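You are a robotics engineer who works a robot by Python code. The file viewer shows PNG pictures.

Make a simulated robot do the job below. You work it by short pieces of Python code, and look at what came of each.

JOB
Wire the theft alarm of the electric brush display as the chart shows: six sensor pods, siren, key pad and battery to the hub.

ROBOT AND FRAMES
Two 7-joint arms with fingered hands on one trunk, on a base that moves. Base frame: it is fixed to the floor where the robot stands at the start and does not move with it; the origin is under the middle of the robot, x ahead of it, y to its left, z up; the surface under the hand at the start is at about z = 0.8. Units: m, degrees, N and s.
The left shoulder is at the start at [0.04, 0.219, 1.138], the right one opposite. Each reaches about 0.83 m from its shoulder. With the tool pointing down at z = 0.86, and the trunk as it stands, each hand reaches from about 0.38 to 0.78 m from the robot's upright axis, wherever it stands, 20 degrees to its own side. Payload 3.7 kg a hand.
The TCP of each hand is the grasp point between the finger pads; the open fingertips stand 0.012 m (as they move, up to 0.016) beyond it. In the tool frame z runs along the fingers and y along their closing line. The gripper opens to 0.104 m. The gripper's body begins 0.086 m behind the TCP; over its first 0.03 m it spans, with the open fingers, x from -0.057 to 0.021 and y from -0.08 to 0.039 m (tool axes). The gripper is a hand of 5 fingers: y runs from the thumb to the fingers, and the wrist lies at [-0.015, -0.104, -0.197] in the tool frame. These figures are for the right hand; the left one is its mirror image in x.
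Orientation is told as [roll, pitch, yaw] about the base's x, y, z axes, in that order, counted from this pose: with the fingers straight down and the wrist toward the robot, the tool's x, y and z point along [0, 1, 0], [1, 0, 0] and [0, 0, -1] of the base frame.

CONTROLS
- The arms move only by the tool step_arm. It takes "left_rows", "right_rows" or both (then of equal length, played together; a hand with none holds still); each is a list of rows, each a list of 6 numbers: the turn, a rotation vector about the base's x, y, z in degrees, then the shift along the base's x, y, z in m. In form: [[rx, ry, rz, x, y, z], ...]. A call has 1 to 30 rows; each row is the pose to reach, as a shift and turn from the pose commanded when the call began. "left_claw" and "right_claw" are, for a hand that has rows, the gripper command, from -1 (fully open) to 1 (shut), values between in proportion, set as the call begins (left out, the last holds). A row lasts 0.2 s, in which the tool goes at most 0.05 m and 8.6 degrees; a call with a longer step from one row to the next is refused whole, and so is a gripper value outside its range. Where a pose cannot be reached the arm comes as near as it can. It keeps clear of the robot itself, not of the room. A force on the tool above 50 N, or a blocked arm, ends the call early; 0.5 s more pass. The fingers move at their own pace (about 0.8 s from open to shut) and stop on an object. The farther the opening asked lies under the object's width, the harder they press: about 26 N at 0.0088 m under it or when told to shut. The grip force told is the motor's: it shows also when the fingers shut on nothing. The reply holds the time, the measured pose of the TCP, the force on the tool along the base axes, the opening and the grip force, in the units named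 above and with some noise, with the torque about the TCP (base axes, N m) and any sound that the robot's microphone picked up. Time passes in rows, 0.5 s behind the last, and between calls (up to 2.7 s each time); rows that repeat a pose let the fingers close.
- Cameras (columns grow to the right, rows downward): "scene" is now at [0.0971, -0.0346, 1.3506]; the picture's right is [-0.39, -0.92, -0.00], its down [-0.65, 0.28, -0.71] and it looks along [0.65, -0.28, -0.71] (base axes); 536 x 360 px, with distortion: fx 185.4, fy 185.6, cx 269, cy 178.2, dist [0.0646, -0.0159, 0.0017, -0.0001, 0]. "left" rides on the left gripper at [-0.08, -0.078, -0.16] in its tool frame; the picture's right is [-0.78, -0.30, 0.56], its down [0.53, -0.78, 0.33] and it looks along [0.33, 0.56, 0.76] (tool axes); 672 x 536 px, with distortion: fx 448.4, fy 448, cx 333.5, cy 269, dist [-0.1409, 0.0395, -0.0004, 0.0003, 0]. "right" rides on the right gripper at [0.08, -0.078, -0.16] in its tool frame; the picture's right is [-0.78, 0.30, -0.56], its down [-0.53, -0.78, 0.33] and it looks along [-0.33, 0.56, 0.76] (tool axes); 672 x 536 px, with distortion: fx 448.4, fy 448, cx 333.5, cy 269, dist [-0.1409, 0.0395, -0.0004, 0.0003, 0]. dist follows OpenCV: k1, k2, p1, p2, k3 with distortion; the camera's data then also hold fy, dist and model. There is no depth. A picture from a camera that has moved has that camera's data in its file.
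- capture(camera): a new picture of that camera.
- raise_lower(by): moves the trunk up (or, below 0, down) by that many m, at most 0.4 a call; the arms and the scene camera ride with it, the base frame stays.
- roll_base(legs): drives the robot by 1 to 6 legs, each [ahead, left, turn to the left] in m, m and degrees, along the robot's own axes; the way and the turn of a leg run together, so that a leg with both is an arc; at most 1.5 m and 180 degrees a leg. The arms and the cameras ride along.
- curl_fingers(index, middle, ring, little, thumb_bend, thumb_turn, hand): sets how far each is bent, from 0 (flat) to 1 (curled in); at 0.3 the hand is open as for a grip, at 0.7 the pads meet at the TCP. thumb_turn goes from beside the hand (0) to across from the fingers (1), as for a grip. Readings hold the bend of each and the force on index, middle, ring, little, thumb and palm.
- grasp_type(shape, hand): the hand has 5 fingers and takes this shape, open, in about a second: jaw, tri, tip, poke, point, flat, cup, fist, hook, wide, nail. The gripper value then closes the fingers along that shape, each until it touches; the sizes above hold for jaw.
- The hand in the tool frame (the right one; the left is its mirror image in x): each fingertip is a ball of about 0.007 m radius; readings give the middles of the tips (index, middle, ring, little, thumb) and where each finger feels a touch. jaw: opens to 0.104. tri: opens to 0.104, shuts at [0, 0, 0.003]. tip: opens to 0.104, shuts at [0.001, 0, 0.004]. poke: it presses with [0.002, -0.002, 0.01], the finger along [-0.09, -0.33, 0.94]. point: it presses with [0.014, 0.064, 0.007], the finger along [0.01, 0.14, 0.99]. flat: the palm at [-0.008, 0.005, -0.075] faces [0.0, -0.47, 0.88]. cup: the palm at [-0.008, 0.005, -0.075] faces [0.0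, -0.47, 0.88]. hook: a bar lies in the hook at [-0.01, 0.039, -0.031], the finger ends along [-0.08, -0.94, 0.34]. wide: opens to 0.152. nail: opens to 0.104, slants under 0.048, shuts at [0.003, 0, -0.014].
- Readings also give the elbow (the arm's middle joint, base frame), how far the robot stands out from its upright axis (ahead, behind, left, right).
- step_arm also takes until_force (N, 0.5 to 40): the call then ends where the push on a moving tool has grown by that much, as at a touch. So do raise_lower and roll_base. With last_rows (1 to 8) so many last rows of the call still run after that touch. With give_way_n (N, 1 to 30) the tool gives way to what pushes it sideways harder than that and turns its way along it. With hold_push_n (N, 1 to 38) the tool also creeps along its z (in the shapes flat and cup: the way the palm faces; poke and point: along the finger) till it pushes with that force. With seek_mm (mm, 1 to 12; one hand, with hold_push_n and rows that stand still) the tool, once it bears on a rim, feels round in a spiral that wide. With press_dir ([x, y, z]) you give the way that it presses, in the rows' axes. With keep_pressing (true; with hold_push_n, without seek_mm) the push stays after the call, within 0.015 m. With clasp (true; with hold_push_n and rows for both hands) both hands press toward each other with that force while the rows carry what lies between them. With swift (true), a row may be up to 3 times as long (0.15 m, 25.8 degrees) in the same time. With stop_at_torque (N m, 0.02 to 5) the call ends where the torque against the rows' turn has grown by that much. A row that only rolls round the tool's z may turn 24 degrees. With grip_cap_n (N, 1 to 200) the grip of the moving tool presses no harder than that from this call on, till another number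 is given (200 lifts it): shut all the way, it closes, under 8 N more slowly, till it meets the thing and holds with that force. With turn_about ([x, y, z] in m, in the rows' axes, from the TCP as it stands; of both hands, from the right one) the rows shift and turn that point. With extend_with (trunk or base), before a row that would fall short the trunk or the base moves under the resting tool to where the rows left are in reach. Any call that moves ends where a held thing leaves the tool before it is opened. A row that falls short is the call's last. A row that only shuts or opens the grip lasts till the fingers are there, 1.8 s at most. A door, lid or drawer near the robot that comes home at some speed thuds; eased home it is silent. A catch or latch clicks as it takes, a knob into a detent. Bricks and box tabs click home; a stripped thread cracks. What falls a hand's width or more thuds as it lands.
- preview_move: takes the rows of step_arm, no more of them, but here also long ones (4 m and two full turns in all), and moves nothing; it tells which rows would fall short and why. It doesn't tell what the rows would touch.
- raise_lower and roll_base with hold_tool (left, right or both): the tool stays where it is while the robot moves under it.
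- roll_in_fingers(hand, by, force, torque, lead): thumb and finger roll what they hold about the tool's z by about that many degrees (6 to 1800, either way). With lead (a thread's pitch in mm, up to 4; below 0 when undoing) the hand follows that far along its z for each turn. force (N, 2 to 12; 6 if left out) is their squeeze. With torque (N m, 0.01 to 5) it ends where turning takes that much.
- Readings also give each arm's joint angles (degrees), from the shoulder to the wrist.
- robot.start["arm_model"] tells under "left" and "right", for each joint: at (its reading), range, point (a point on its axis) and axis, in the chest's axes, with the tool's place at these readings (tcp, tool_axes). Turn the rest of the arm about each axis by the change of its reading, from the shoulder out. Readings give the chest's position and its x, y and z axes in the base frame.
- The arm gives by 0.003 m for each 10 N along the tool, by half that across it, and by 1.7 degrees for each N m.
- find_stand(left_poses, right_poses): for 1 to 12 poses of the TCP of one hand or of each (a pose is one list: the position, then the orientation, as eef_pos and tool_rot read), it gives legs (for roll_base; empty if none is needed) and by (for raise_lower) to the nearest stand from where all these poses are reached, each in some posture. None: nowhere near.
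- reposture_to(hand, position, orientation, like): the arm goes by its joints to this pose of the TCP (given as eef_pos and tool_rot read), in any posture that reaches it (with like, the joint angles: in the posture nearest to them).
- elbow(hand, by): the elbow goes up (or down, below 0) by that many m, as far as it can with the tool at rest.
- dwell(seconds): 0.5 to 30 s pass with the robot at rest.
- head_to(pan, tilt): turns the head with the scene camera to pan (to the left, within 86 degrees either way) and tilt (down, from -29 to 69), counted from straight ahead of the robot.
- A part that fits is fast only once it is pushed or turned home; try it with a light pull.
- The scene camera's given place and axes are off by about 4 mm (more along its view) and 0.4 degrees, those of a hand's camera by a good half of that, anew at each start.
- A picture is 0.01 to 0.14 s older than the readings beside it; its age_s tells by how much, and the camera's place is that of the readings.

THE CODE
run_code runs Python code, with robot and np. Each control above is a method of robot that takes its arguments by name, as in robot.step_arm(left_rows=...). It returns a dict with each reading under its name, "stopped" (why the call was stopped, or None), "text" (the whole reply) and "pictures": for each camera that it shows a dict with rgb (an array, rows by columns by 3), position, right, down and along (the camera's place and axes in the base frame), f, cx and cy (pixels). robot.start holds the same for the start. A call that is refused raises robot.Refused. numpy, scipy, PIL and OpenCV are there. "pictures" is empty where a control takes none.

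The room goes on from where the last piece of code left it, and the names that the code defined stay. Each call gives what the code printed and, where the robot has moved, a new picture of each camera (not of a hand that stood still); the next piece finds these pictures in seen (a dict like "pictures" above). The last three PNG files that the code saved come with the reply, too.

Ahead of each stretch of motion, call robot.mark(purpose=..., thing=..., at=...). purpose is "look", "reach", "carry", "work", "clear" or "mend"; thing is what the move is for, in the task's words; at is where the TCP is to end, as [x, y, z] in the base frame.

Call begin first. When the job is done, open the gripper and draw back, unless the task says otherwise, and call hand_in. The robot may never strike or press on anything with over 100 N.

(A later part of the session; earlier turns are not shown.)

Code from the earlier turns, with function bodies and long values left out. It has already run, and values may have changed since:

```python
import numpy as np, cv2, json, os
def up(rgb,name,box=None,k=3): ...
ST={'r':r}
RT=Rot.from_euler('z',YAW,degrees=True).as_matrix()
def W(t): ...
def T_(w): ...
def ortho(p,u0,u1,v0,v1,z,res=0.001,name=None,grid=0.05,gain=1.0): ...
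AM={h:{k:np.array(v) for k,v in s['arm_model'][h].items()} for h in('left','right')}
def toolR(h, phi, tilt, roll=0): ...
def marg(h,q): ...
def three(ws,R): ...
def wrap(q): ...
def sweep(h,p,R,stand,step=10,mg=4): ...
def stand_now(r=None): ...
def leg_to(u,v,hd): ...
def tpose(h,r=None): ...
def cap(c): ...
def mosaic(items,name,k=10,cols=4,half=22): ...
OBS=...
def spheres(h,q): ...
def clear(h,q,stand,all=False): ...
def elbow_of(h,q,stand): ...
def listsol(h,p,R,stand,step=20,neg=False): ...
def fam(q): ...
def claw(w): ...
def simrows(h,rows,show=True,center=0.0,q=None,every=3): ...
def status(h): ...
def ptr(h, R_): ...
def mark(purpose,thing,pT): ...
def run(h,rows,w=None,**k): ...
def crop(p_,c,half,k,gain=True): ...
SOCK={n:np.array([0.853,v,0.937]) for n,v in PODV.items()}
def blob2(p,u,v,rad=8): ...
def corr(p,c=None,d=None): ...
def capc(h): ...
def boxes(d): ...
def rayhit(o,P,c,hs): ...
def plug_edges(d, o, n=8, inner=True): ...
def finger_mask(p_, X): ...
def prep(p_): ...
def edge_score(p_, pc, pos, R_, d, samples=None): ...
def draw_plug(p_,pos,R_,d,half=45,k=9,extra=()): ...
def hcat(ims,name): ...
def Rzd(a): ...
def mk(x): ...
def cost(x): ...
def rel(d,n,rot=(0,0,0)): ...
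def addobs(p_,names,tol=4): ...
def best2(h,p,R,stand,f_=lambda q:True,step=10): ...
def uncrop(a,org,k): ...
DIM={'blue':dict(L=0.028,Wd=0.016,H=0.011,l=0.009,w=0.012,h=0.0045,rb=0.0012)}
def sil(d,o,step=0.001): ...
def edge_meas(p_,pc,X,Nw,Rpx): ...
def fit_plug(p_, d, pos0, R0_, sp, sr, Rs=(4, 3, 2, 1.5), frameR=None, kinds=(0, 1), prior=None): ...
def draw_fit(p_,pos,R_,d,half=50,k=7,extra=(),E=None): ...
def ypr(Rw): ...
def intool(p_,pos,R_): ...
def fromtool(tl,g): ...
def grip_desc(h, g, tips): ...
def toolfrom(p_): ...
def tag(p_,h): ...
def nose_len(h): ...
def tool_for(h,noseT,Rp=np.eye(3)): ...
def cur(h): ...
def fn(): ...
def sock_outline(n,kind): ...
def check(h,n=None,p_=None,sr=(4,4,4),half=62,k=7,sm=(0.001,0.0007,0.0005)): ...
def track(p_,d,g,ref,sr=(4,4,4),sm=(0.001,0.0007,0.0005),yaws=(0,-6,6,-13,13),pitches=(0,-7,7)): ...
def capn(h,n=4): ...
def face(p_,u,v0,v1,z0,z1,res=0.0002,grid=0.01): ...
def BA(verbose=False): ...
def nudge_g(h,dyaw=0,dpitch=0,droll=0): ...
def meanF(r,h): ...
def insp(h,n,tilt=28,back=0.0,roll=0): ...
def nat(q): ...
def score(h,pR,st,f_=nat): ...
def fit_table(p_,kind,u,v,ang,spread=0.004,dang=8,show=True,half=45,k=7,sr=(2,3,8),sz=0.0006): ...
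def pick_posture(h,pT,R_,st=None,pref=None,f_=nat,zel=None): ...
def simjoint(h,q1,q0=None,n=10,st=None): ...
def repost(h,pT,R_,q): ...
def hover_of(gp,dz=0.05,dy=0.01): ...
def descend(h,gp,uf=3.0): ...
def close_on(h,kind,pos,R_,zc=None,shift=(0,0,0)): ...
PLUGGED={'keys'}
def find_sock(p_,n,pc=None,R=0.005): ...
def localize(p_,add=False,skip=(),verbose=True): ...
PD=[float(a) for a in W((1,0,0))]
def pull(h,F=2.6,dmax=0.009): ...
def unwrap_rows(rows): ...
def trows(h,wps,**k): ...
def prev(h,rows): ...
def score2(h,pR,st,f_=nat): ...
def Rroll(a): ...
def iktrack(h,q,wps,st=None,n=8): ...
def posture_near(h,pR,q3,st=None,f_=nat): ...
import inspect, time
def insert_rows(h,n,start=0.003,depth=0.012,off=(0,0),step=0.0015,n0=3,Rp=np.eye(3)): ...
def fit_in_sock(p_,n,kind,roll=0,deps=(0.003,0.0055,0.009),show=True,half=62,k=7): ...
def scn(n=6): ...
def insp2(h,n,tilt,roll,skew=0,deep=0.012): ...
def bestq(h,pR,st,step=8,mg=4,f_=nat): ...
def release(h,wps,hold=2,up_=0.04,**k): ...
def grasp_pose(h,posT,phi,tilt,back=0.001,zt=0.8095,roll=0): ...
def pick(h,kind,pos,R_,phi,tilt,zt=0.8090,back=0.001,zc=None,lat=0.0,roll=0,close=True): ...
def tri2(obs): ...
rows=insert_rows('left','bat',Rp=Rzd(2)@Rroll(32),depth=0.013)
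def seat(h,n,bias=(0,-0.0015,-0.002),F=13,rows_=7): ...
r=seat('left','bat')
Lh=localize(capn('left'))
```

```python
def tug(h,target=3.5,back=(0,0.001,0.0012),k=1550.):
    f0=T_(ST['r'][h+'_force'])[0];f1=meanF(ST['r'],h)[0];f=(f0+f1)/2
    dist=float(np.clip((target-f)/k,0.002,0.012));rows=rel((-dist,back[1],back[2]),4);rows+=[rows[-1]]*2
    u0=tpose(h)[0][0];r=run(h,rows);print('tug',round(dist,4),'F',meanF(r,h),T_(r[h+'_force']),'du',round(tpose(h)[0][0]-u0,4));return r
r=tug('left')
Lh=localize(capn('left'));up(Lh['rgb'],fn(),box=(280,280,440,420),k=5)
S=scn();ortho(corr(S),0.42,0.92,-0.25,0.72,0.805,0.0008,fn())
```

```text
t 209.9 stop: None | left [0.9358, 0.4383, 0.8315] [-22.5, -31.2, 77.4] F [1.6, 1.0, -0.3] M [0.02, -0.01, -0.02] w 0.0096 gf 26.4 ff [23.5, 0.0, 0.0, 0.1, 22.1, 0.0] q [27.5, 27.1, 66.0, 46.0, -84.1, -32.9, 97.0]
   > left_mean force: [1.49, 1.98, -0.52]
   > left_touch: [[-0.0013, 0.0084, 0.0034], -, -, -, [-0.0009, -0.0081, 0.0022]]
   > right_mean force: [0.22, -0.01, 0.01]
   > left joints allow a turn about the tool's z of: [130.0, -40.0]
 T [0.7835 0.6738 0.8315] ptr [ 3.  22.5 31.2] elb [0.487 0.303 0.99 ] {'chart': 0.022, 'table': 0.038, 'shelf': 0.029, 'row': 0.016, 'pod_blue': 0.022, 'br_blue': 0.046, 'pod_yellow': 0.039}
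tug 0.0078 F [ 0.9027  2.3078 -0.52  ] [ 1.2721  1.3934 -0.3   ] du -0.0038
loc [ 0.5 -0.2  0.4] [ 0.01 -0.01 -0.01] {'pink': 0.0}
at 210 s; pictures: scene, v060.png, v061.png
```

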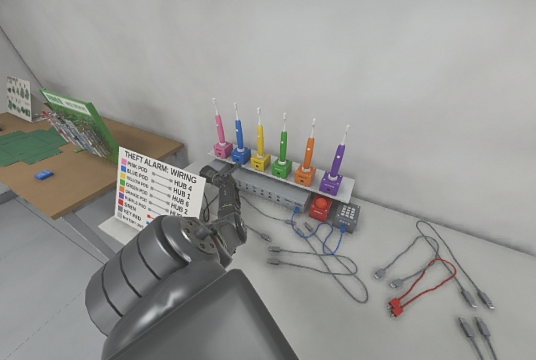

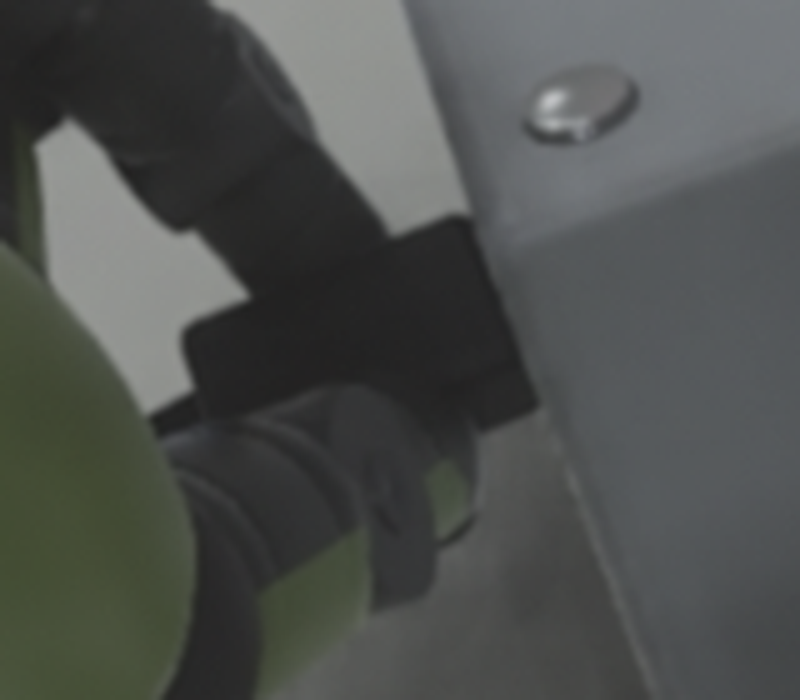

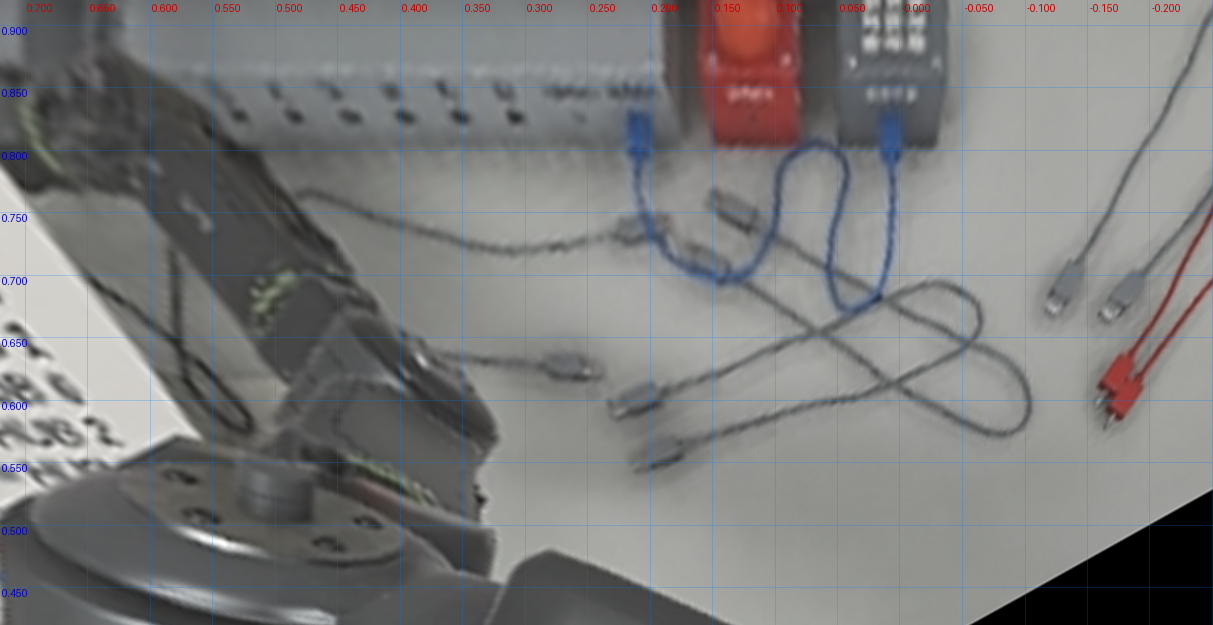

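```python
rows=rel((-0.0018,0.0005,0),2);rows+=[rows[-1]]*2
r=run('left',rows);print(meanF(r,'left'))
Lh=localize(capn('left'));up(Lh['rgb'],fn(),box=(280,280,440,420),k=4)
def sc3(h,pR,st,step=12):
    f_=nat if h=='left' else natR
    b=(-99,None)
    for q in sweep(h,*pR,st,step,mg=0):
        if not f_(q):continue
        c=clear(h,q,st,True);s_=min(marg(h,q),c.get('chart',0.05)*1000,(min([v for k,v in c.items() if k!='chart'],default=0.05)+0.012)*1000)
        if s_>b[0]:b=(s_,q)
    return round(b[0]),b[1]
print(AM['right']['range'].round().tolist(),AM['right']['at'].round(),AM['left']['at'].round(),ST['r']['right_joint angles'])
pl,Rl=insp2('left','h3',28,0);pr2,Rr=insp2('right','h3',28,0)
for q in sweep('right',*insp2('right','h5',28,0),(0.175,0.25,30,1.231),30,mg=0):print(q.round(),elbow_of('right',q,(0.175,0.25,30,1.231)).round(2),clear('right',q,(0.175,0.25,30,1.231),True))
```

```text
t 210.8 stop: None | left [0.9347, 0.4383, 0.8321] [-22.6, -31.2, 77.5] F [4.0, 0.3, 0.0] M [-0.02, 0.04, -0.06] w 0.0097 gf 26.0 ff [22.6, 0.1, 0.0, 0.0, 21.8, 0.0] q [27.3, 26.7, 66.4, 46.8, -83.5, -32.7, 96.2]
   > left_mean force: [4.36, 0.65, -0.77]
   > left_touch: [[-0.0014, 0.0086, 0.0029], -, -, -, [-0.0009, -0.0078, 0.0019]]
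   > right_mean force: [0.01, -0.06, 0.35]
   > left joints allow a turn about the tool's z of: [130.0, -40.0]
 T [0.7824 0.6735 0.8321] ptr [ 3.1 22.6 31.2] elb [0.488 0.299 0.993] {'chart': 0.023, 'table': 0.038, 'shelf': 0.03, 'row': 0.017, 'pod_blue': 0.023, 'br_blue': 0.047, 'pod_yellow': 0.04}
[ 4.0246  1.7985 -0.77  ]
loc [ 1.1 -0.4 -0.1] [-0.    0.   -0.03] {'pink': 0.1}
[[-66.0, 170.0], [-23.0, 147.0], [-147.0, 147.0], [2.0, 144.0], [-164.0, 164.0], [-115.0, 115.0], [-172.0, 172.0]] [ 44. 104.   6. 124. 108. -93.  34.] [ 97.  16. -76. 100.  62. -99.  79.] [46.0, 101.9, 4.0, 124.1, 107.2, -94.1, 34.2]
[  52.    9.  -59.   54.    8. -110.  161.] [0.55 0.18 1.04] {'row': 0.018}
[  42.   -0.  -31.   54.  -23. -108.  146.] [0.51 0.2  1.01] {'chart': 0.049, 'row': 0.018}
[ 42.  -0. -31.  54. 157. 108. -34.] [0.51 0.2  1.01] {'chart': 0.049, 'row': 0.018}
[ 38. -13.  -4.  54. -52. -99. 135.] [0.46 0.25 1.  ] {'chart': 0.033, 'row': 0.018}
[ 38. -13.  -4.  54. 128.  99. -45.] [0.46 0.25 1.  ] {'chart': 0.034, 'row': 0.018}
[  87.    1. -146.   54.  -87.   79.    6.] [0.59 0.24 1.2 ] {'chart': 0.043, 'row': 0.018}
[  77.   10. -118.   54. -114.   93.    3.] [0.6  0.2  1.15] {'row': 0.018}
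[  64.   13.  -88.   54. -141.  104.   -5.] [0.59 0.18 1.1 ] {'row': 0.018}
at 211 s; pictures: scene, v062.png
```

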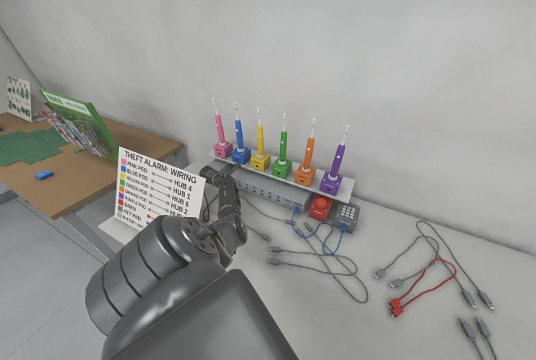

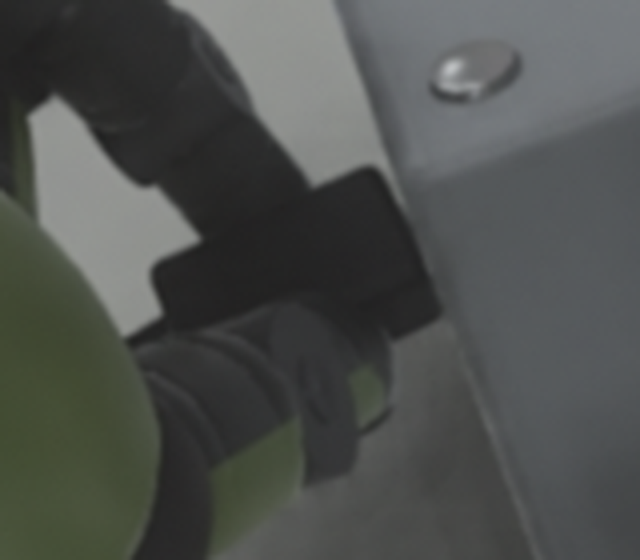

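```python
PLUGGED.add('bat');natR=lambda q:q[5]<10 and -50<q[0]<140
t0=time.time()
PL={'G2a':(0.60,0.205,106),'G2b':(0.555,0.195,106),'G3a':(0.752,0.13,62),'G3b':(0.71,0.153,62),'G4a':(0.69,-0.133,145),'G4b':(0.685,-0.18,145),'Ra':(0.62,-0.173,150),'G6':(0.65,-0.34,27),'G5':(0.742,-0.36,-155)}
socks=['h2','h3','h4','h5','h6','hs','siren','yellow','green','orange','purple']
print(' '*26,' '.join('%5s'%s[:5] for s in socks+list(PL)))
for st in [(0.18,v,hd,z) for v in (0.1,0.2,0.3,0.4) for hd in (15,35,55) for z in (1.231,1.15)]:
    row=[sc3('right',insp2('right',n,28,0),st,15)[0] for n in socks]+[sc3('right',grasp_pose('right',a[:2],a[2],28),st,15)[0] for a in PL.values()]
    print('%26s'%str(st),' '.join('%5d'%a for a in row))
print(time.time()-t0)
```

```text
h2    h3    h4    h5    h6    hs siren yello green orang purpl   G2a   G2b   G3a   G3b   G4a   G4b    Ra    G6    G5
    (0.18, 0.1, 15, 1.231)   -99   -99   -99   -99   -99   -99    13   -99   -99   -99    11    38    30    46    40    48    41    44    37   -99
     (0.18, 0.1, 15, 1.15)   -99   -99   -99   -99   -99   -99     5   -99   -99   -99    11    27    19    38    31    43    42    44    26   -99
    (0.18, 0.1, 35, 1.231)   -99   -99   -99   -99   -99    12    12   -99   -99    11    11    24    18    37    33    39    38    30    29   -99
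     (0.18, 0.1, 35, 1.15)   -99   -99   -99   -99     7     7     9   -99   -99     7     6    13     6    26    22    35    29    24    24   -99
    (0.18, 0.1, 55, 1.231)   -99   -99    16    13    14    14    18   -99    15    14    18    15    10    26    21    25    23    19    23   -99
     (0.18, 0.1, 55, 1.15)   -99   -99     9     9    10    11    15   -99    11    13    16     2   -99    14     9    38    34    31    31   -99
    (0.18, 0.2, 15, 1.231)   -99   -99   -99   -99   -99    14    16   -99   -99    12    14    30    23    45    38    37    23    35    47   -99
     (0.18, 0.2, 15, 1.15)   -99   -99   -99   -99    10     7    12   -99   -99    11     9    19    11    35    27    33    31    34    42   -99
    (0.18, 0.2, 35, 1.231)   -99   -99    14    11    12    11    17   -99    11    11    16    19    14    32    26    37    29    25    37   -99
     (0.18, 0.2, 35, 1.15)   -99     2     5     6     4     7    12   -99     7     6    11     7   -99    20    14    26    23    21    38   -99
    (0.18, 0.2, 55, 1.231)     0     5     9    14    14    16    18     5    14    18    21    14    10    24    18    30    21    23    30   -99
     (0.18, 0.2, 55, 1.15)    -3     4     9    11    12    13    19     4    12    16    21     0   -99    12     5    27    16     9    32   -99
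    (0.18, 0.3, 15, 1.231)   -99   -99     9    13    14    14    23   -99    13    13    20    29    22    43    35   -99   -99   -99    48   -99
     (0.18, 0.3, 15, 1.15)   -99    -9     8     7     7    11    17   -99    12     8    15    17    10    32    24   -99   -99    19    48   -99
    (0.18, 0.3, 35, 1.231)    -9     5     9    11    13    15    23     4    10    15    20    21    16    32    25   -99   -99   -99    48   -99
     (0.18, 0.3, 35, 1.15)     0    -7     4     7     9    11    15     4     6    10    17     8     3    21    13    21   -99    12    46   -99
    (0.18, 0.3, 55, 1.231)    11    13    15    17    18    18    25     2     7    21    21    15     6    29    22   -99   -99   -99    32   -99
     (0.18, 0.3, 55, 1.15)    10    11    12    13    15    12    22   -37     7    14    21     8     4    18     9   -99   -99   -99    42   -99
    (0.18, 0.4, 15, 1.231)   -28     2    11    14    18    21    27    14    12    20    21    34    28    47    38   -99   -99   -99    24   -99
     (0.18, 0.4, 15, 1.15)    -2     4     4    11    12    15    23    13     8    15    21    22    16    37    27   -99   -99   -99    46   -99
    (0.18, 0.4, 35, 1.231)     6     6     8    14    17    20    29     1    11    19    21    29    25    39    31   -99   -99   -99   -99   -99
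     (0.18, 0.4, 35, 1.15)     5     7     6     7    11    14    19   -47     0    16    21    17    13    29    19   -99   -99   -99    34   -99
    (0.18, 0.4, 55, 1.231)    16    17    16    15    19    24    30     4    14    21    21    20     9    39    31   -99   -99   -99   -99   -99
     (0.18, 0.4, 55, 1.15)    13    13    11     7    18    22    23     3    11    21    21    21    18    29    20   -99   -99   -99   -99   -99
13.572861671447754
at 211 s; pictures: none, as the robot has not moved
```

```python
st=stand_now()
gp=grasp_pose('left',(0.627,0.266),-97,28);hv=hover_of(gp)
wps=[(np.array([0.755,0.56,0.92]),toolR('left',-3,23,30)),(np.array([0.71,0.42,0.92]),toolR('left',-35,26,15)),(hv[0]+[0.01,0.02,0.03],hv[1]),hv]
rows=release('left',wps,vmax=0.042,wmax=8,blend=0.035)
qh,w=simrows('left',rows,every=2);print(prev('left',rows))
q1,w=iktrack('left',qh,[gp,(gp[0]+[0,0.0,0.08],gp[1])]);print(q1.round(),w)
for wp in [(np.array([0.71,0.42,1.02]),toolR('left',-40,28,0)),(np.array([0.79,0.62,1.04]),toolR('left',0,28)),insp2('left','pink',28,0,deep=-0.012),insp2('left','pink',28,0,deep=0.014)]:
    q1,w=iktrack('left',q1,[wp]);print(q1.round(),w,elbow_of('left',q1,st).round(2))
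for s_ in [st,(0.18,0.08,-28,1.231),(0.18,0.12,-35,1.231),(0.18,0.15,-25,1.231)]:
  for tl in (24,28,33):
    print(np.round(s_,2),tl)
    for q in sorted([q for q in sweep('left',*insp2('left','pink',tl,0,deep=0.014),s_,25,mg=2) if nat(q)],key=lambda q:q[2]):print('    ',q.round(),elbow_of('left',q,s_).round(2),clear('left',q,s_,True))
```

```text
lue': 0.046, 'br_blue': -0.0}
[  0.18   0.08 -28.     1.23] 28
     [-15.  99. -26.  69.  58. -44. 137.] [0.49 0.52 1.26] {'pod_pink': 0.015, 'br_pink': 0.033, 'pod_blue': 0.048, 'br_blue': 0.011}
     [-22.  72.  24.  69.  32. -65. 112.] [0.45 0.53 1.14] {'chart': -0.002, 'pod_pink': 0.015, 'br_pink': 0.034, 'pod_blue': 0.048, 'br_blue': 0.011}
     [-15.  67.  26.  69.  26. -68. 106.] [0.45 0.52 1.11] {'chart': -0.016, 'pod_pink': 0.015, 'br_pink': 0.034, 'pod_blue': 0.048, 'br_blue': 0.011}
     [ -1.  55.  34.  69.  11. -72.  92.] [0.46 0.49 1.06] {'chart': -0.043, 'pod_pink': 0.015, 'br_pink': 0.033, 'pod_blue': 0.048, 'br_blue': 0.011}
     [ 13.  45.  45.  69.  -5. -73.  76.] [0.48 0.43 1.02] {'chart': -0.059, 'pod_pink': 0.015, 'br_pink': 0.033, 'pod_blue': 0.048, 'br_blue': 0.011}
     [ 27.  36.  57.  69. -21. -70.  61.] [0.52 0.38 1.02] {'chart': -0.034, 'pod_pink': 0.015, 'br_pink': 0.033, 'pod_blue': 0.048, 'br_blue': 0.011}
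     [ 41.  30.  70.  69. -35. -63.  47.] [0.56 0.33 1.04] {'chart': 0.001, 'pod_pink': 0.015, 'br_pink': 0.033, 'pod_blue': 0.048, 'br_blue': 0.011}
[  0.18   0.08 -28.     1.23] 33
     [ 115.   97. -137.   72.   41.  -52.  133.] [0.45 0.55 1.21] {'chart': 0.025, 'pod_pink': 0.019, 'br_pink': 0.037, 'br_blue': 0.027}
     [ -5.  99. -37.  72.  51. -41. 147.] [0.48 0.53 1.27] {'pod_pink': 0.019, 'br_pink': 0.037, 'br_blue': 0.027}
     [-28.  71.  29.  72.  29. -61. 118.] [0.43 0.54 1.14] {'chart': -0.008, 'pod_pink': 0.019, 'br_pink': 0.037, 'br_blue': 0.027}
     [-21.  66.  30.  72.  24. -64. 112.] [0.43 0.53 1.11] {'chart': -0.022, 'pod_pink': 0.019, 'br_pink': 0.037, 'br_blue': 0.027}
     [ -6.  54.  37.  72.  11. -68.  96.] [0.44 0.49 1.05] {'chart': -0.054, 'pod_pink': 0.019, 'br_pink': 0.037, 'pod_blue': 0.049, 'br_blue': 0.027}
     [  9.  43.  47.  72.  -3. -69.  79.] [0.47 0.44 1.01] {'chart': -0.058, 'pod_pink': 0.019, 'br_pink': 0.037, 'pod_blue': 0.049, 'br_blue': 0.027}
     [ 23.  35.  59.  72. -17. -67.  63.] [0.51 0.38 1.  ] {'chart': -0.039, 'pod_pink': 0.019, 'br_pink': 0.037, 'pod_blue': 0.049, 'br_blue': 0.027}
     [ 38.  29.  71.  72. -30. -61.  48.] [0.55 0.33 1.02] {'chart': -0.004, 'pod_pink': 0.019, 'br_pink': 0.037, 'pod_blue': 0.049, 'br_blue': 0.027}
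[  0.18   0.12 -35.     1.23] 24
     [  98.  103. -118.   76.   46.  -62.  126.] [0.47 0.57 1.21] {'chart': 0.045, 'pod_pink': 0.013, 'br_pink': 0.031, 'pod_blue': 0.046, 'br_blue': 0.0}
     [ 28. 102. -69.  76.  59. -49. 137.] [0.51 0.55 1.28] {'pod_pink': 0.013, 'br_pink': 0.031, 'pod_blue': 0.046, 'br_blue': 0.0}
     [-17. 111. -46.  76.  71. -35. 147.] [0.55 0.5  1.32] {'pod_pink': 0.013, 'br_pink': 0.031, 'pod_blue': 0.046, 'br_blue': 0.0}
     [-13.  53.  47.  76.  10. -80.  91.] [0.47 0.51 1.05] {'chart': -0.05, 'pod_pink': 0.013, 'br_pink': 0.031, 'pod_blue': 0.046, 'br_blue': 0.0}
     [  5.  43.  55.  76.  -7. -81.  75.] [0.49 0.45 1.01] {'chart': -0.061, 'pod_pink': 0.013, 'br_pink': 0.031, 'pod_blue': 0.046, 'br_blue': -0.0}
     [ 21.  36.  64.  76. -23. -77.  59.] [0.53 0.39 1.  ] {'chart': -0.028, 'pod_pink': 0.013, 'br_pink': 0.031, 'pod_blue': 0.046, 'br_blue': -0.0}
[  0.18   0.12 -35.     1.23] 28
     [  96.  105. -117.   79.   43.  -59.  131.] [0.47 0.57 1.21] {'chart': 0.04, 'pod_pink': 0.015, 'br_pink': 0.033, 'pod_blue': 0.048, 'br_blue': 0.011}
     [ 31. 103. -74.  79.  54. -47. 145.] [0.5  0.55 1.28] {'pod_pink': 0.015, 'br_pink': 0.033, 'pod_blue': 0.048, 'br_blue': 0.011}
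     [-15. 111. -49.  79.  62. -33. 158.] [0.54 0.5  1.32] {'pod_pink': 0.015, 'br_pink': 0.033, 'pod_blue': 0.048, 'br_blue': 0.011}
     [-16.  51.  49.  79.  10. -77.  94.] [0.45 0.51 1.05] {'chart': -0.049, 'pod_pink': 0.015, 'br_pink': 0.034, 'pod_blue': 0.048, 'br_blue': 0.011}
     [  2.  42.  56.  79.  -5. -78.  77.] [0.48 0.45 1.01] {'chart': -0.054, 'pod_pink': 0.015, 'br_pink': 0.033, 'pod_blue': 0.048, 'br_blue': 0.011}
     [ 19.  34.  65.  79. -20. -74.  61.] [0.52 0.39 0.99] {'chart': -0.032, 'pod_pink': 0.015, 'br_pink': 0.033, 'pod_blue': 0.048, 'br_blue': 0.011}
[  0.18   0.12 -35.     1.23] 33
     [  95.  107. -118.   82.   38.  -56.  139.] [0.46 0.57 1.22] {'chart': 0.03, 'pod_pink': 0.019, 'br_pink': 0.037, 'br_blue': 0.027}
     [ 34. 104. -79.  82.  46. -44. 155.] [0.49 0.55 1.28] {'pod_pink': 0.019, 'br_pink': 0.037, 'br_blue': 0.027}
     [-20.  49.  50.  82.  10. -73.  99.] [0.44 0.51 1.04] {'chart': -0.056, 'pod_pink': 0.019, 'br_pink': 0.037, 'pod_blue': 0.049, 'br_blue': 0.027}
     [ -2.  40.  57.  82.  -3. -74.  81.] [0.47 0.45 1.  ] {'chart': -0.062, 'pod_pink': 0.019, 'br_pink': 0.037, 'pod_blue': 0.049, 'br_blue': 0.027}
     [ 15.  32.  67.  82. -16. -71.  64.] [0.51 0.39 0.98] {'chart': -0.037, 'pod_pink': 0.019, 'br_pink': 0.037, 'pod_blue': 0.049, 'br_blue': 0.027}
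[  0.18   0.15 -25.     1.23] 24
     [ 68.  86. -88.  76.  47. -67. 131.] [0.48 0.6  1.21] {'chart': 0.047, 'pod_pink': 0.013, 'br_pink': 0.031, 'pod_blue': 0.046, 'br_blue': 0.0}
     [  5.  74.  -5.  76.  31. -77. 118.] [0.46 0.6  1.14] {'chart': 0.005, 'pod_pink': 0.013, 'br_pink': 0.031, 'pod_blue': 0.046, 'br_blue': 0.0}
     [  5.  68.   3.  76.  25. -80. 112.] [0.46 0.59 1.11] {'chart': -0.013, 'pod_pink': 0.013, 'br_pink': 0.031, 'pod_blue': 0.046, 'br_blue': 0.0}
     [ 10.  53.  18.  76.   8. -85.  97.] [0.46 0.55 1.05] {'chart': -0.049, 'pod_pink': 0.013, 'br_pink': 0.031, 'pod_blue': 0.046, 'br_blue': 0.0}
     [ 19.  40.  32.  76. -10. -84.  81.] [0.48 0.48 1.01] {'chart': -0.054, 'pod_pink': 0.013, 'br_pink': 0.031, 'pod_blue': 0.046, 'br_blue': -0.0}
     [ 31.  28.  46.  76. -27. -79.  66.] [0.51 0.42 1.  ] {'chart': -0.049, 'pod_pink': 0.013, 'br_pink': 0.031, 'pod_blue': 0.046, 'br_blue': -0.0}
     [ 43.  19.  61.  76. -43. -70.  52.] [0.55 0.35 1.02] {'chart': -0.011, 'pod_pink': 0.013, 'br_pink': 0.031, 'pod_blue': 0.046, 'br_blue': -0.0}
[  0.18   0.15 -25.     1.23] 28
     [ 58.  87. -79.  79.  43. -65. 137.] [0.47 0.61 1.22] {'chart': 0.041, 'pod_pink': 0.015, 'br_pink': 0.033, 'pod_blue': 0.048, 'br_blue': 0.011}
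     [ -3.  74.   1.  79.  29. -74. 123.] [0.45 0.6  1.14] {'chart': -0.002, 'pod_pink': 0.015, 'br_pink': 0.034, 'pod_blue': 0.048, 'br_blue': 0.011}
     [ -1.  67.   7.  79.  23. -77. 116.] [0.45 0.59 1.11] {'chart': -0.018, 'pod_pink': 0.015, 'br_pink': 0.034, 'pod_blue': 0.048, 'br_blue': 0.011}
     [  6.  53.  21.  79.   7. -82. 100.] [0.45 0.55 1.05] {'chart': -0.05, 'pod_pink': 0.015, 'br_pink': 0.034, 'pod_blue': 0.048, 'br_blue': 0.011}
     [ 16.  39.  33.  79.  -9. -82.  84.] [0.47 0.49 1.  ] {'chart': -0.058, 'pod_pink': 0.015, 'br_pink': 0.033, 'pod_blue': 0.048, 'br_blue': 0.011}
     [ 28.  27.  47.  79. -25. -77.  68.] [0.5  0.42 0.99] {'chart': -0.053, 'pod_pink': 0.015, 'br_pink': 0.033, 'pod_blue': 0.048, 'br_blue': 0.011}
     [ 41.  18.  61.  79. -39. -68.  53.] [0.54 0.35 1.01] {'chart': -0.015, 'pod_pink': 0.015, 'br_pink': 0.033, 'pod_blue': 0.048, 'br_blue': 0.011}
[  0.18   0.15 -25.     1.23] 33
     [ 23.  89. -46.  82.  38. -62. 144.] [0.46 0.61 1.22] {'chart': 0.031, 'pod_pink': 0.019, 'br_pink': 0.037, 'br_blue': 0.027}
     [-11.  73.   7.  82.  26. -71. 128.] [0.44 0.61 1.14] {'chart': -0.008, 'pod_pink': 0.019, 'br_pink': 0.037, 'br_blue': 0.027}
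     [ -8.  67.  12.  82.  21. -74. 122.] [0.43 0.6  1.11] {'chart': -0.024, 'pod_pink': 0.019, 'br_pink': 0.037, 'br_blue': 0.027}
     [  1.  52.  23.  82.   7. -78. 105.] [0.44 0.55 1.04] {'chart': -0.055, 'pod_pink': 0.019, 'br_pink': 0.037, 'pod_blue': 0.049, 'br_blue': 0.027}
     [ 12.  38.  35.  82.  -8. -78.  87.] [0.46 0.49 1.  ] {'chart': -0.058, 'pod_pink': 0.019, 'br_pink': 0.037, 'pod_blue': 0.049, 'br_blue': 0.027}
     [ 24.  26.  48.  82. -22. -73.  70.] [0.49 0.42 0.98] {'chart': -0.06, 'pod_pink': 0.019, 'br_pink': 0.037, 'pod_blue': 0.049, 'br_blue': 0.027}
     [ 38.  17.  62.  82. -34. -65.  54.] [0.53 0.35 1.  ] {'chart': -0.018, 'pod_pink': 0.019, 'br_pink': 0.037, 'pod_blue': 0.049, 'br_blue': 0.027}
at 211 s; pictures: scene
```

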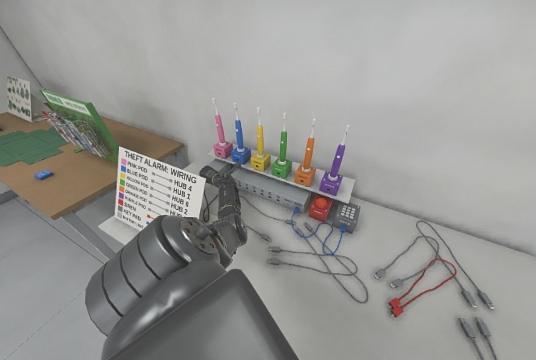

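```python
st=stand_now();TL=34
def fam_list(h,pR,st,step=15,f_=nat,cmin=-1):
    for q in sorted([q for q in sweep(h,*pR,st,step,mg=2) if f_(q)],key=lambda q:elbow_of(h,q,st)[2]):
        c=clear(h,q,st,True)
        if c.get('chart',0.05)>cmin:print('    ',q.round().astype(int),elbow_of(h,q,st).round(2),c.get('chart','-'))
print('pink');fam_list('left',insp2('left','pink',TL,0,deep=0.014),st,10,lambda q:q[5]<10,0.0)
gp=grasp_pose('left',(0.627,0.266),-97,TL);hv=hover_of(gp)
print('hover');fam_list('left',hv,st,12,lambda q:q[5]<10)
```

```text
pink
     [ 48  33  75  57 -35 -51  43] [0.55 0.31 1.07] 0.003
     [ 53  32  81  57 -41 -48  38] [0.57 0.3  1.08] 0.014
     [ 59  32  87  57 -46 -44  33] [0.58 0.29 1.1 ] 0.024
     [ 64  32  93  57 -51 -41  28] [0.59 0.29 1.12] 0.034
     [ 70  32  99  57 -56 -37  23] [0.6  0.29 1.14] 0.043
     [ -4  78  -3  57  38 -49 115] [0.44 0.49 1.16] 0.004
     [ 75  33 105  57 -60 -32  18] [0.6  0.29 1.16] -
     [  1  82 -16  57  43 -46 120] [0.45 0.49 1.18] 0.014
     [ 80  35 111  57 -65 -28  14] [0.6  0.29 1.18] -
     [ 25  86 -49  57  48 -42 125] [0.45 0.49 1.2 ] 0.023
     [ 86  37 117  57 -70 -23   9] [0.61 0.3  1.2 ] -
     [  98   86 -131   57   53  -39  130] [0.46 0.49 1.22] 0.033
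     [ 91  39 122  57 -75 -19   5] [0.6  0.31 1.22] -
     [-57  98  16  57  58 -34 135] [0.48 0.48 1.24] 0.043
     [ 96  42 128  57 -79 -14   1] [0.6  0.32 1.24] -
     [-53 102   3  57  63 -30 139] [0.49 0.47 1.26] -
     [100  45 134  57 -85  -9  -2] [0.59 0.34 1.26] -
     [-54 107  -6  57  68 -26 144] [0.5  0.46 1.27] -
     [105  48 139  57 -92  -4  -4] [0.58 0.35 1.27] -
     [-56 112 -12  57  72 -21 148] [0.52 0.44 1.28] -
     [110  52 145  57 106  -1 150] [0.57 0.37 1.28] -
     [110  52 145  57 -75   1 -30] [0.57 0.37 1.28] -
     [-59 116 -19  57  77 -16 152] [0.53 0.43 1.28] -
     [-62 120 -24  57  82 -11 156] [0.55 0.41 1.29] -
hover
     [  -1    4   66  108   52 -101  -22] [0.32 0.25 0.92] -0.045
     [   8    1   73  108   44 -108  -29] [0.36 0.21 0.92] -0.045
     [ -9   9  59 108  59 -92 -16] [0.29 0.29 0.92] -0.045
     [-17  14  53 108  65 -83 -11] [0.27 0.33 0.94] -0.045
     [-25  20  48 108  71 -74  -7] [0.25 0.37 0.96] -0.045
     [-32  26  43 108  77 -64  -4] [0.24 0.41 0.99] -0.045
     [-39  33  39 108  82 -54  -2] [0.24 0.44 1.02] -0.045
     [-46  41  36 108  88 -44  -1] [0.25 0.47 1.06] -0.045
     [ 134  139 -144  108   88  -44   -1] [0.25 0.47 1.06] -0.046
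     [-54  48  34 108  95 -34  -1] [0.26 0.5  1.1 ] -0.046
     [  71   12  124  108  -38 -112 -102] [0.6  0.17 1.12] -0.045
     [-62  56  33 108 104 -24  -5] [0.28 0.52 1.14] -0.046
     [  78   17  130  108  -47 -106 -110] [0.61 0.19 1.16] -0.045
     [ 107  116 -145  108  122  -15  -16] [0.31 0.53 1.18] -0.046
     [  86   23  135  108  -55  -98 -116] [0.62 0.22 1.2 ] -0.046
     [  92  109 -138  108  -12    9  123] [0.34 0.53 1.21] -0.045
     [  93   30  139  108  -61  -89 -122] [0.62 0.26 1.23] -0.046
     [  64  103 -119  108 -132  -12 -111] [0.38 0.52 1.25] -0.046
     [ 100   37  142  108  -67  -80 -126] [0.61 0.3  1.26] -0.046
     [  17  101  -81  108 -109  -21 -129] [0.42 0.5  1.27] -0.046
     [ 108   45  145  108  -73  -71 -130] [0.59 0.34 1.28] -0.046
     [ -21  105  -50  108  -98  -31 -134] [0.46 0.48 1.29] -0.046
     [ 159   75  130  108  -98  -31 -134] [0.46 0.48 1.29] -0.046
     [ -42  112  -38  108  -90  -41 -135] [0.5  0.45 1.3 ] -0.046
     [ 138   68  142  108  -90  -41 -135] [0.5  0.45 1.3 ] -0.046
     [ -55  119  -34  108  -84  -51 -134] [0.53 0.42 1.3 ] -0.046
at 211 s; pictures: none, as the robot has not moved
```

```python
for phi in (-97,-88,-83,-78):
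    for TL in (28,33):
        gp=grasp_pose('left',(0.627,0.266),phi,TL)
        hv=(gp[0]+[0,0.005,0.045],gp[1])
        print(phi,TL,'grasp',sc3('left',gp,st)[0],'hover',sc3('left',hv,st)[0])
TL=32;phi=-82
gp=grasp_pose('left',(0.627,0.266),phi,TL);hv=(gp[0]+[0.004,0.008,0.045],gp[1])
wps=[(np.array([0.755,0.56,0.92]),toolR('left',-3,23,30)),(np.array([0.71,0.38,0.92]),toolR('left',-25,28,15)),(hv[0]+[0.02,0.0,0.03],toolR('left',phi+10,TL)),hv]
rows=release('left',wps,vmax=0.042,wmax=8,blend=0.035)
qh,w=simrows('left',rows,every=2);print(prev('left',rows))
q1,w=iktrack('left',qh,[gp]);print(q1.round(),w)
```

```text
-97 28 grasp 2 hover -4
-97 33 grasp -10 hover -19
-88 28 grasp 16 hover 14
-88 33 grasp 2 hover -1
-83 28 grasp 26 hover 22
-83 33 grasp 12 hover 11
-78 28 grasp 26 hover 20
-78 33 grasp 23 hover 23
sim [ -6.  -2.  59. 119.  44. -87.  -6.] (0.013, 'chart') 20
0 [0.782 0.674 0.832] [ 27.  26.  67.  48. -83. -33.  96.] 0.0 elb [0.49 0.3  0.99] {'chart': 0.025, 'table': 0.037, 'shelf': 0.03, 'row': 0.019, 'pod_blue': 0.025, 'br_blue': 0.049, 'pod_yellow': 0.04}
2 [0.78  0.669 0.84 ] [ 27.  24.  68.  52. -81. -33.  91.] 0.0 elb [0.49 0.29 0.98] {'chart': 0.029, 'table': 0.045, 'shelf': 0.038, 'row': 0.021, 'pod_blue': 0.028, 'pod_yellow': 0.039}
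4 [0.765 0.619 0.886] [ 30.  11.  71.  76. -66. -34.  64.] 0.0 elb [0.48 0.22 0.97] {'row': 0.048}
6 [0.752 0.547 0.919] [ 28.   1.  68.  96. -51. -40.  46.] 0.0 elb [0.45 0.17 0.96] {'chart': 0.049}
8 [0.733 0.469 0.921] [ 22.  -8.  63. 112. -33. -50.  33.] 0.0 elb [0.41 0.14 0.94] {'chart': 0.045}
10 [0.713 0.392 0.92 ] [ 16. -15.  59. 123. -19. -58.  26.] 0.0 elb [0.36 0.11 0.94] {}
12 [0.694 0.35  0.911] [  9. -13.  58. 128.  -1. -68.  18.] 0.0 elb [0.33 0.14 0.92] {}
14 [0.675 0.319 0.901] [  3.  -9.  58. 129.  16. -77.  11.] 0.0 elb [0.31 0.17 0.92] {}
16 [0.657 0.287 0.891] [ -1.  -5.  58. 126.  30. -85.   6.] 0.0 elb [0.3  0.2  0.91] {'chart': 0.045}
18 [0.635 0.276 0.864] [ -6.  -2.  59. 121.  43. -87.  -4.] 0.0 elb [0.28 0.22 0.92] {'chart': 0.018}
19 [0.631 0.276 0.858] [ -6.  -2.  59. 119.  44. -87.  -6.] 0.0 elb [0.28 0.23 0.92] {'chart': 0.013}
every row is in reach
[ -8.  -6.  58. 114.  44. -80. -13.] (0.013, 'chart')
at 211 s; pictures: scene
```

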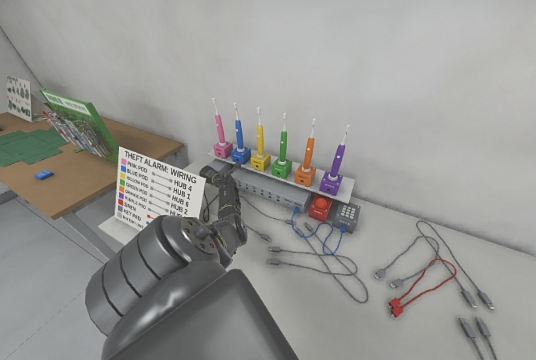

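```python
TL=33;phi=-78
gp=grasp_pose('left',(0.627,0.266),phi,TL);hv=(gp[0]+[0.006,0.002,0.045],gp[1])
wps=[(np.array([0.755,0.56,0.92]),toolR('left',-3,23,30)),(np.array([0.715,0.38,0.92]),toolR('left',-25,28,15)),(hv[0]+[0.02,0.0,0.03],toolR('left',phi+10,TL)),hv]
rows=release('left',wps,vmax=0.042,wmax=8,blend=0.035)
mark('reach','free plug of the first grey lead',hv[0])
run('left',rows,w=0.031)
Lh=capn('left')
ortho(corr(Lh),0.58,0.80,0.08,0.32,0.806,0.00025,fn(),grid=0.01)
pos,R_=fit_table(Lh,'grey',0.627,0.266,-97)
```

```text
sim [ -6.  -5.  59. 121.  42. -85.  -4.] (0.019, 'row') 19
 t 216.1 stop: None | left [0.6789, 0.0932, 0.8598] [-32.9, 0.0, -3.5] F [-0.1, 0.3, 0.3] M [0.01, -0.01, -0.02] w 0.0306 gf 0.0 ff [0.0, 0.1, 0.0, 0.0, 0.0, 0.1] q [-38.1, 25.7, 35.7, 120.8, 52.7, -49.5, 29.7]
   > left joints allow a turn about the tool's z of: [200.0, -130.0]
 T [0.6288 0.2723 0.8598] ptr [-77.9  32.9   0. ] elb [0.212 0.413 1.001] {'chart': 0.024}
plug [0.6217 0.2673 0.8061] [-86.5   1.9  -0.9] 0.42 [0.2 0.4 0.6 1.7 2.  1.1]
at 216 s; pictures: scene, left, v063.png, v064.png
```

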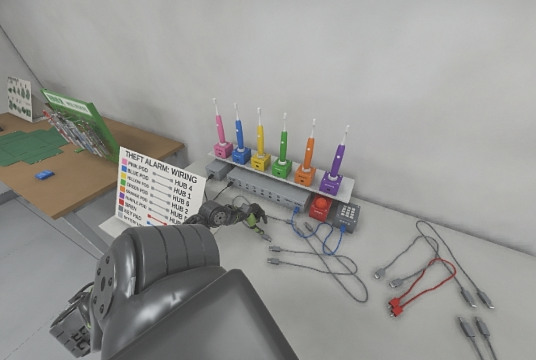

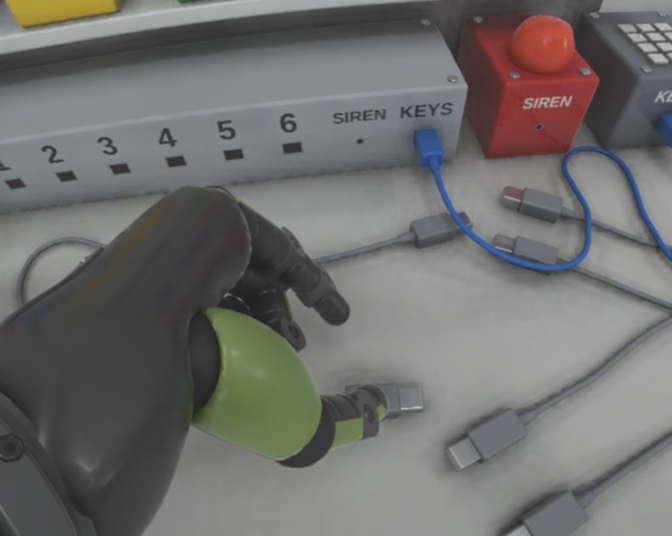

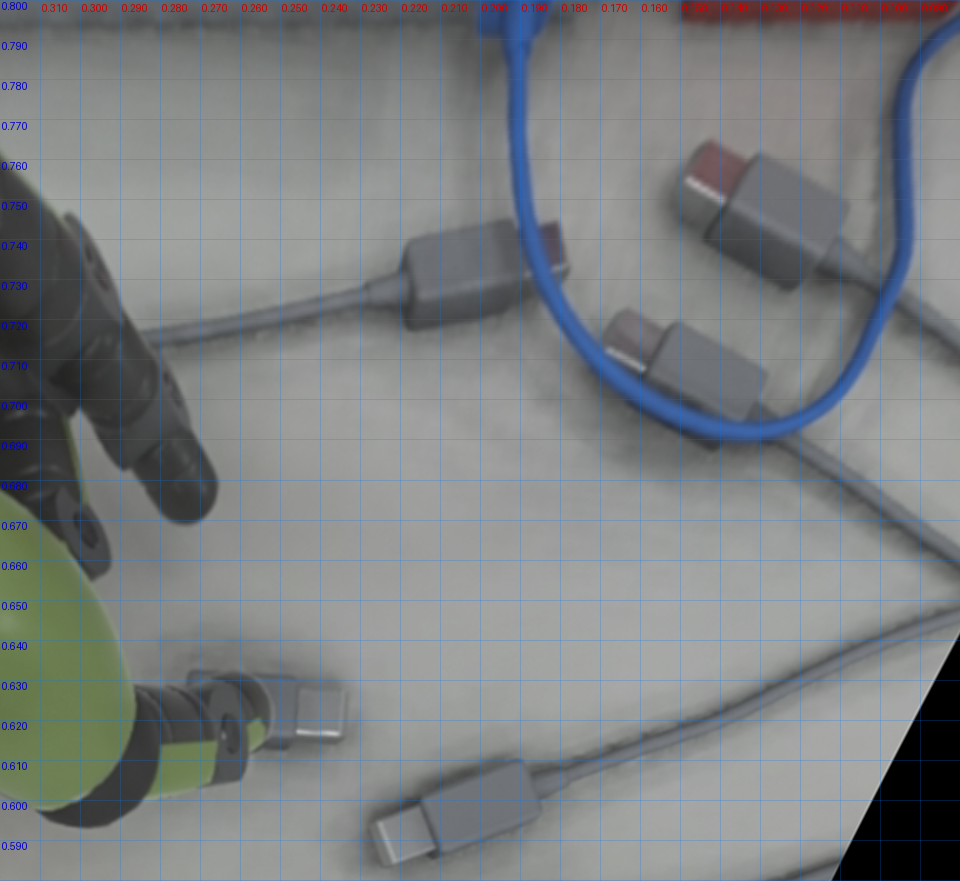

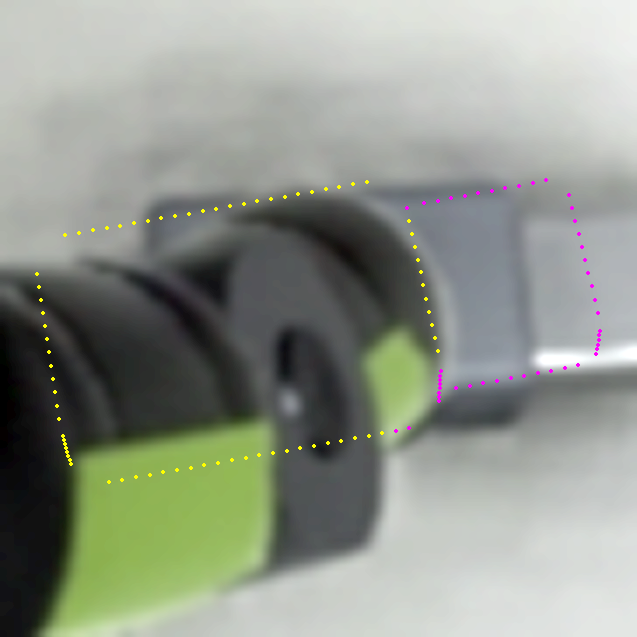

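```python
ims=[]
for nm,(u,v,a) in {'G2a':(0.598,0.200,107),'G3a':(0.742,0.128,60),'G1a':(0.622,0.260,-93)}.items():
    pos,R_=fit_table(Lh,'grey',u,v,a,show=False,spread=0.002,dang=3);ims.append(draw_fit(Lh,pos,R_,DIM['grey'],45,5))
hcat(ims,fn())
```

```text
plug [0.5991 0.202  0.8065] [111.7   3.    6.9] 0.67 [0.2 0.1 0.5 0.7 1.2 0.2]
plug [0.7431 0.1274 0.8072] [59.2 -1.2 -3.3] 0.72 [0.1 0.5 0.5 1.5 1.  1. ]
plug [0.6225 0.2595 0.8062] [-95.3   1.6   0.1] 0.61 [0.1 0.2 0.6 1.3 1.2 0.6]
at 216 s; pictures: v065.png
```

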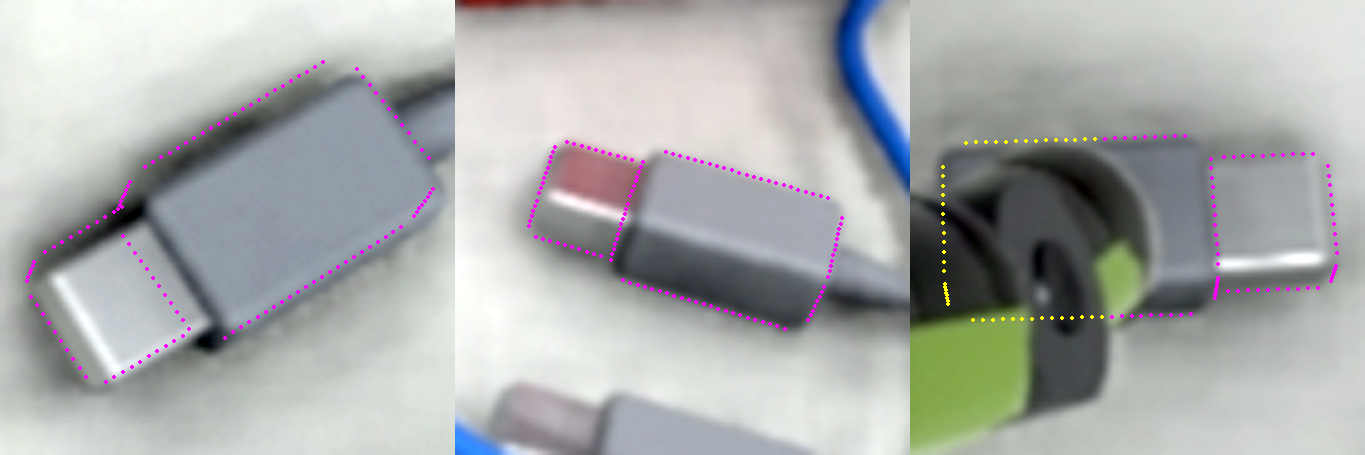

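```python
gp=grasp_pose('left',T_(pos),-80,33,back=0.002);print(simrows('left',trows('left',[gp]),show=False)[1])
mark('reach','free plug of the first grey lead',gp[0])
pos,R_=pick('left','grey',pos,R_,-80,33,back=0.002)
```

```text
(0.024, 'chart')
sim (0.024, 'chart')
 t 218.8 stop: None | left [0.6699, 0.0849, 0.8132] [-33.0, -0.2, -5.8] F [-0.7, 0.4, -0.9] M [-0.02, -0.01, 0.0] w 0.0306 gf 0.2 ff [0.1, 0.1, 0.1, 0.0, 0.1, 0.0] q [-37.5, 24.2, 30.0, 114.5, 53.8, -42.8, 22.5]
   > left joints allow a turn about the tool's z of: [190.0, -140.0]
 T [0.6224 0.2619 0.8132] ptr [-80.2  33.    0.2] elb [0.208 0.401 0.995] {'chart': 0.023, 'table': 0.034}
plug [0.6224 0.259  0.8057] [-94.2   3.7   2.7] 0.5 [0.1 0.2 0.4 1.8 0.8 0.4]
tips in plug [[-6.1, 21.5, 4.6], [4.9, -22.4, 6.0]]
NOT CLOSING
at 219 s; pictures: scene, left, v066.png
```

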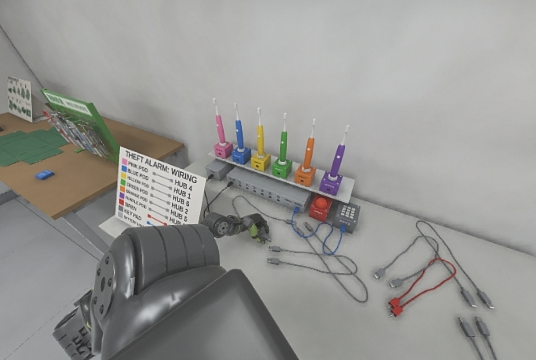

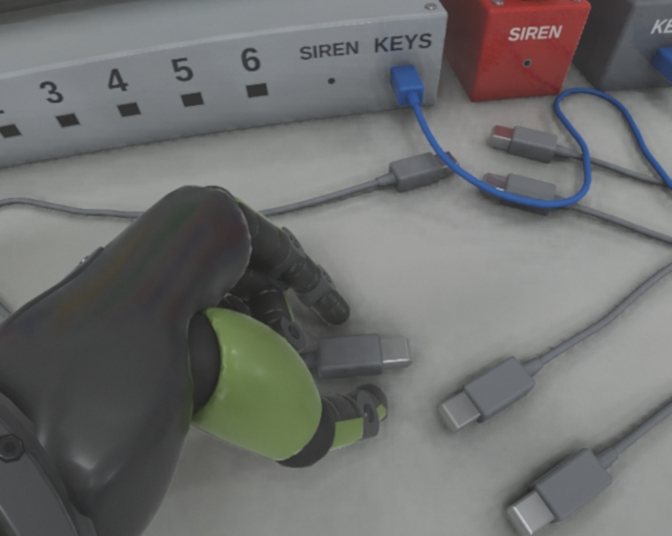

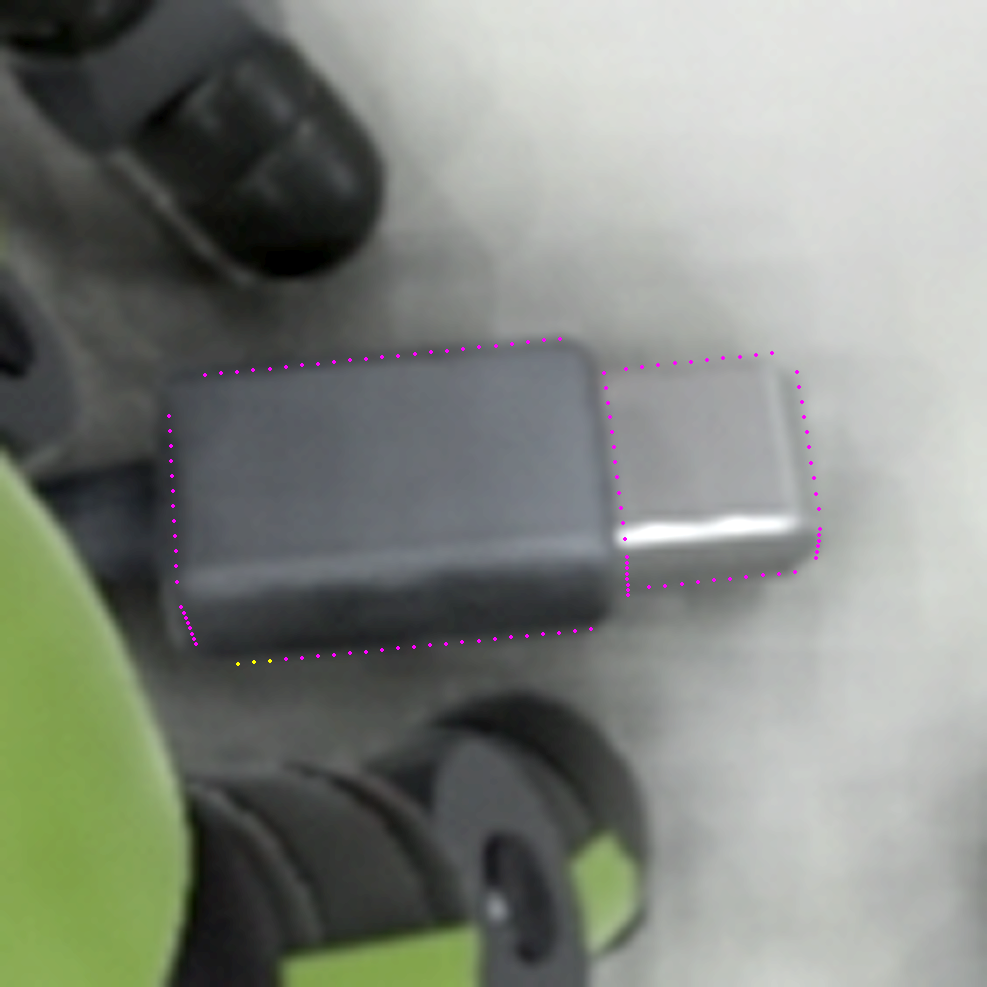

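```python
close_on('left','grey',pos,R_,shift=(0,0.001,-0.0015))
```

```text
t 219.8 stop: None | left [0.6706, 0.087, 0.8129] [-33.0, -0.2, -5.8] F [-0.1, -0.6, 2.2] M [-0.02, -0.01, 0.0] w 0.01 gf 13.8 ff [3.1, 0.0, 0.0, 0.0, 3.5, 0.0] q [-37.5, 24.3, 30.1, 114.2, 54.2, -42.6, 22.3]
   > left_mean force: [-1.31, 0.11, 2.66]
   > left_touch: [[0.0013, 0.0119, 0.0063], -, -, -, [-0.0005, -0.0108, 0.0069]]
   > right_mean force: [0.27, 0.05, -0.1]
   > left joints allow a turn about the tool's z of: [190.0, -90.0]
 T [0.6225 0.2641 0.8129] ptr [-80.2  33.    0.2] elb [0.208 0.398 0.996] {'chart': 0.022, 'table': 0.033}
held [0.624  0.2591 0.8058] [-88.    0.8  12.8] 0.45 ref [-0.7  0.3  2.9] {'ypr': array([-7.9, -4.2, 11.9]), 'index': array([-2.4, 14.1, -1. ]), 'thumb': array([  0.9, -13.5,   6.9]), 'nose': array([25.8, -2.1, -8.4])}
at 220 s; pictures: scene, left, v067.png
```

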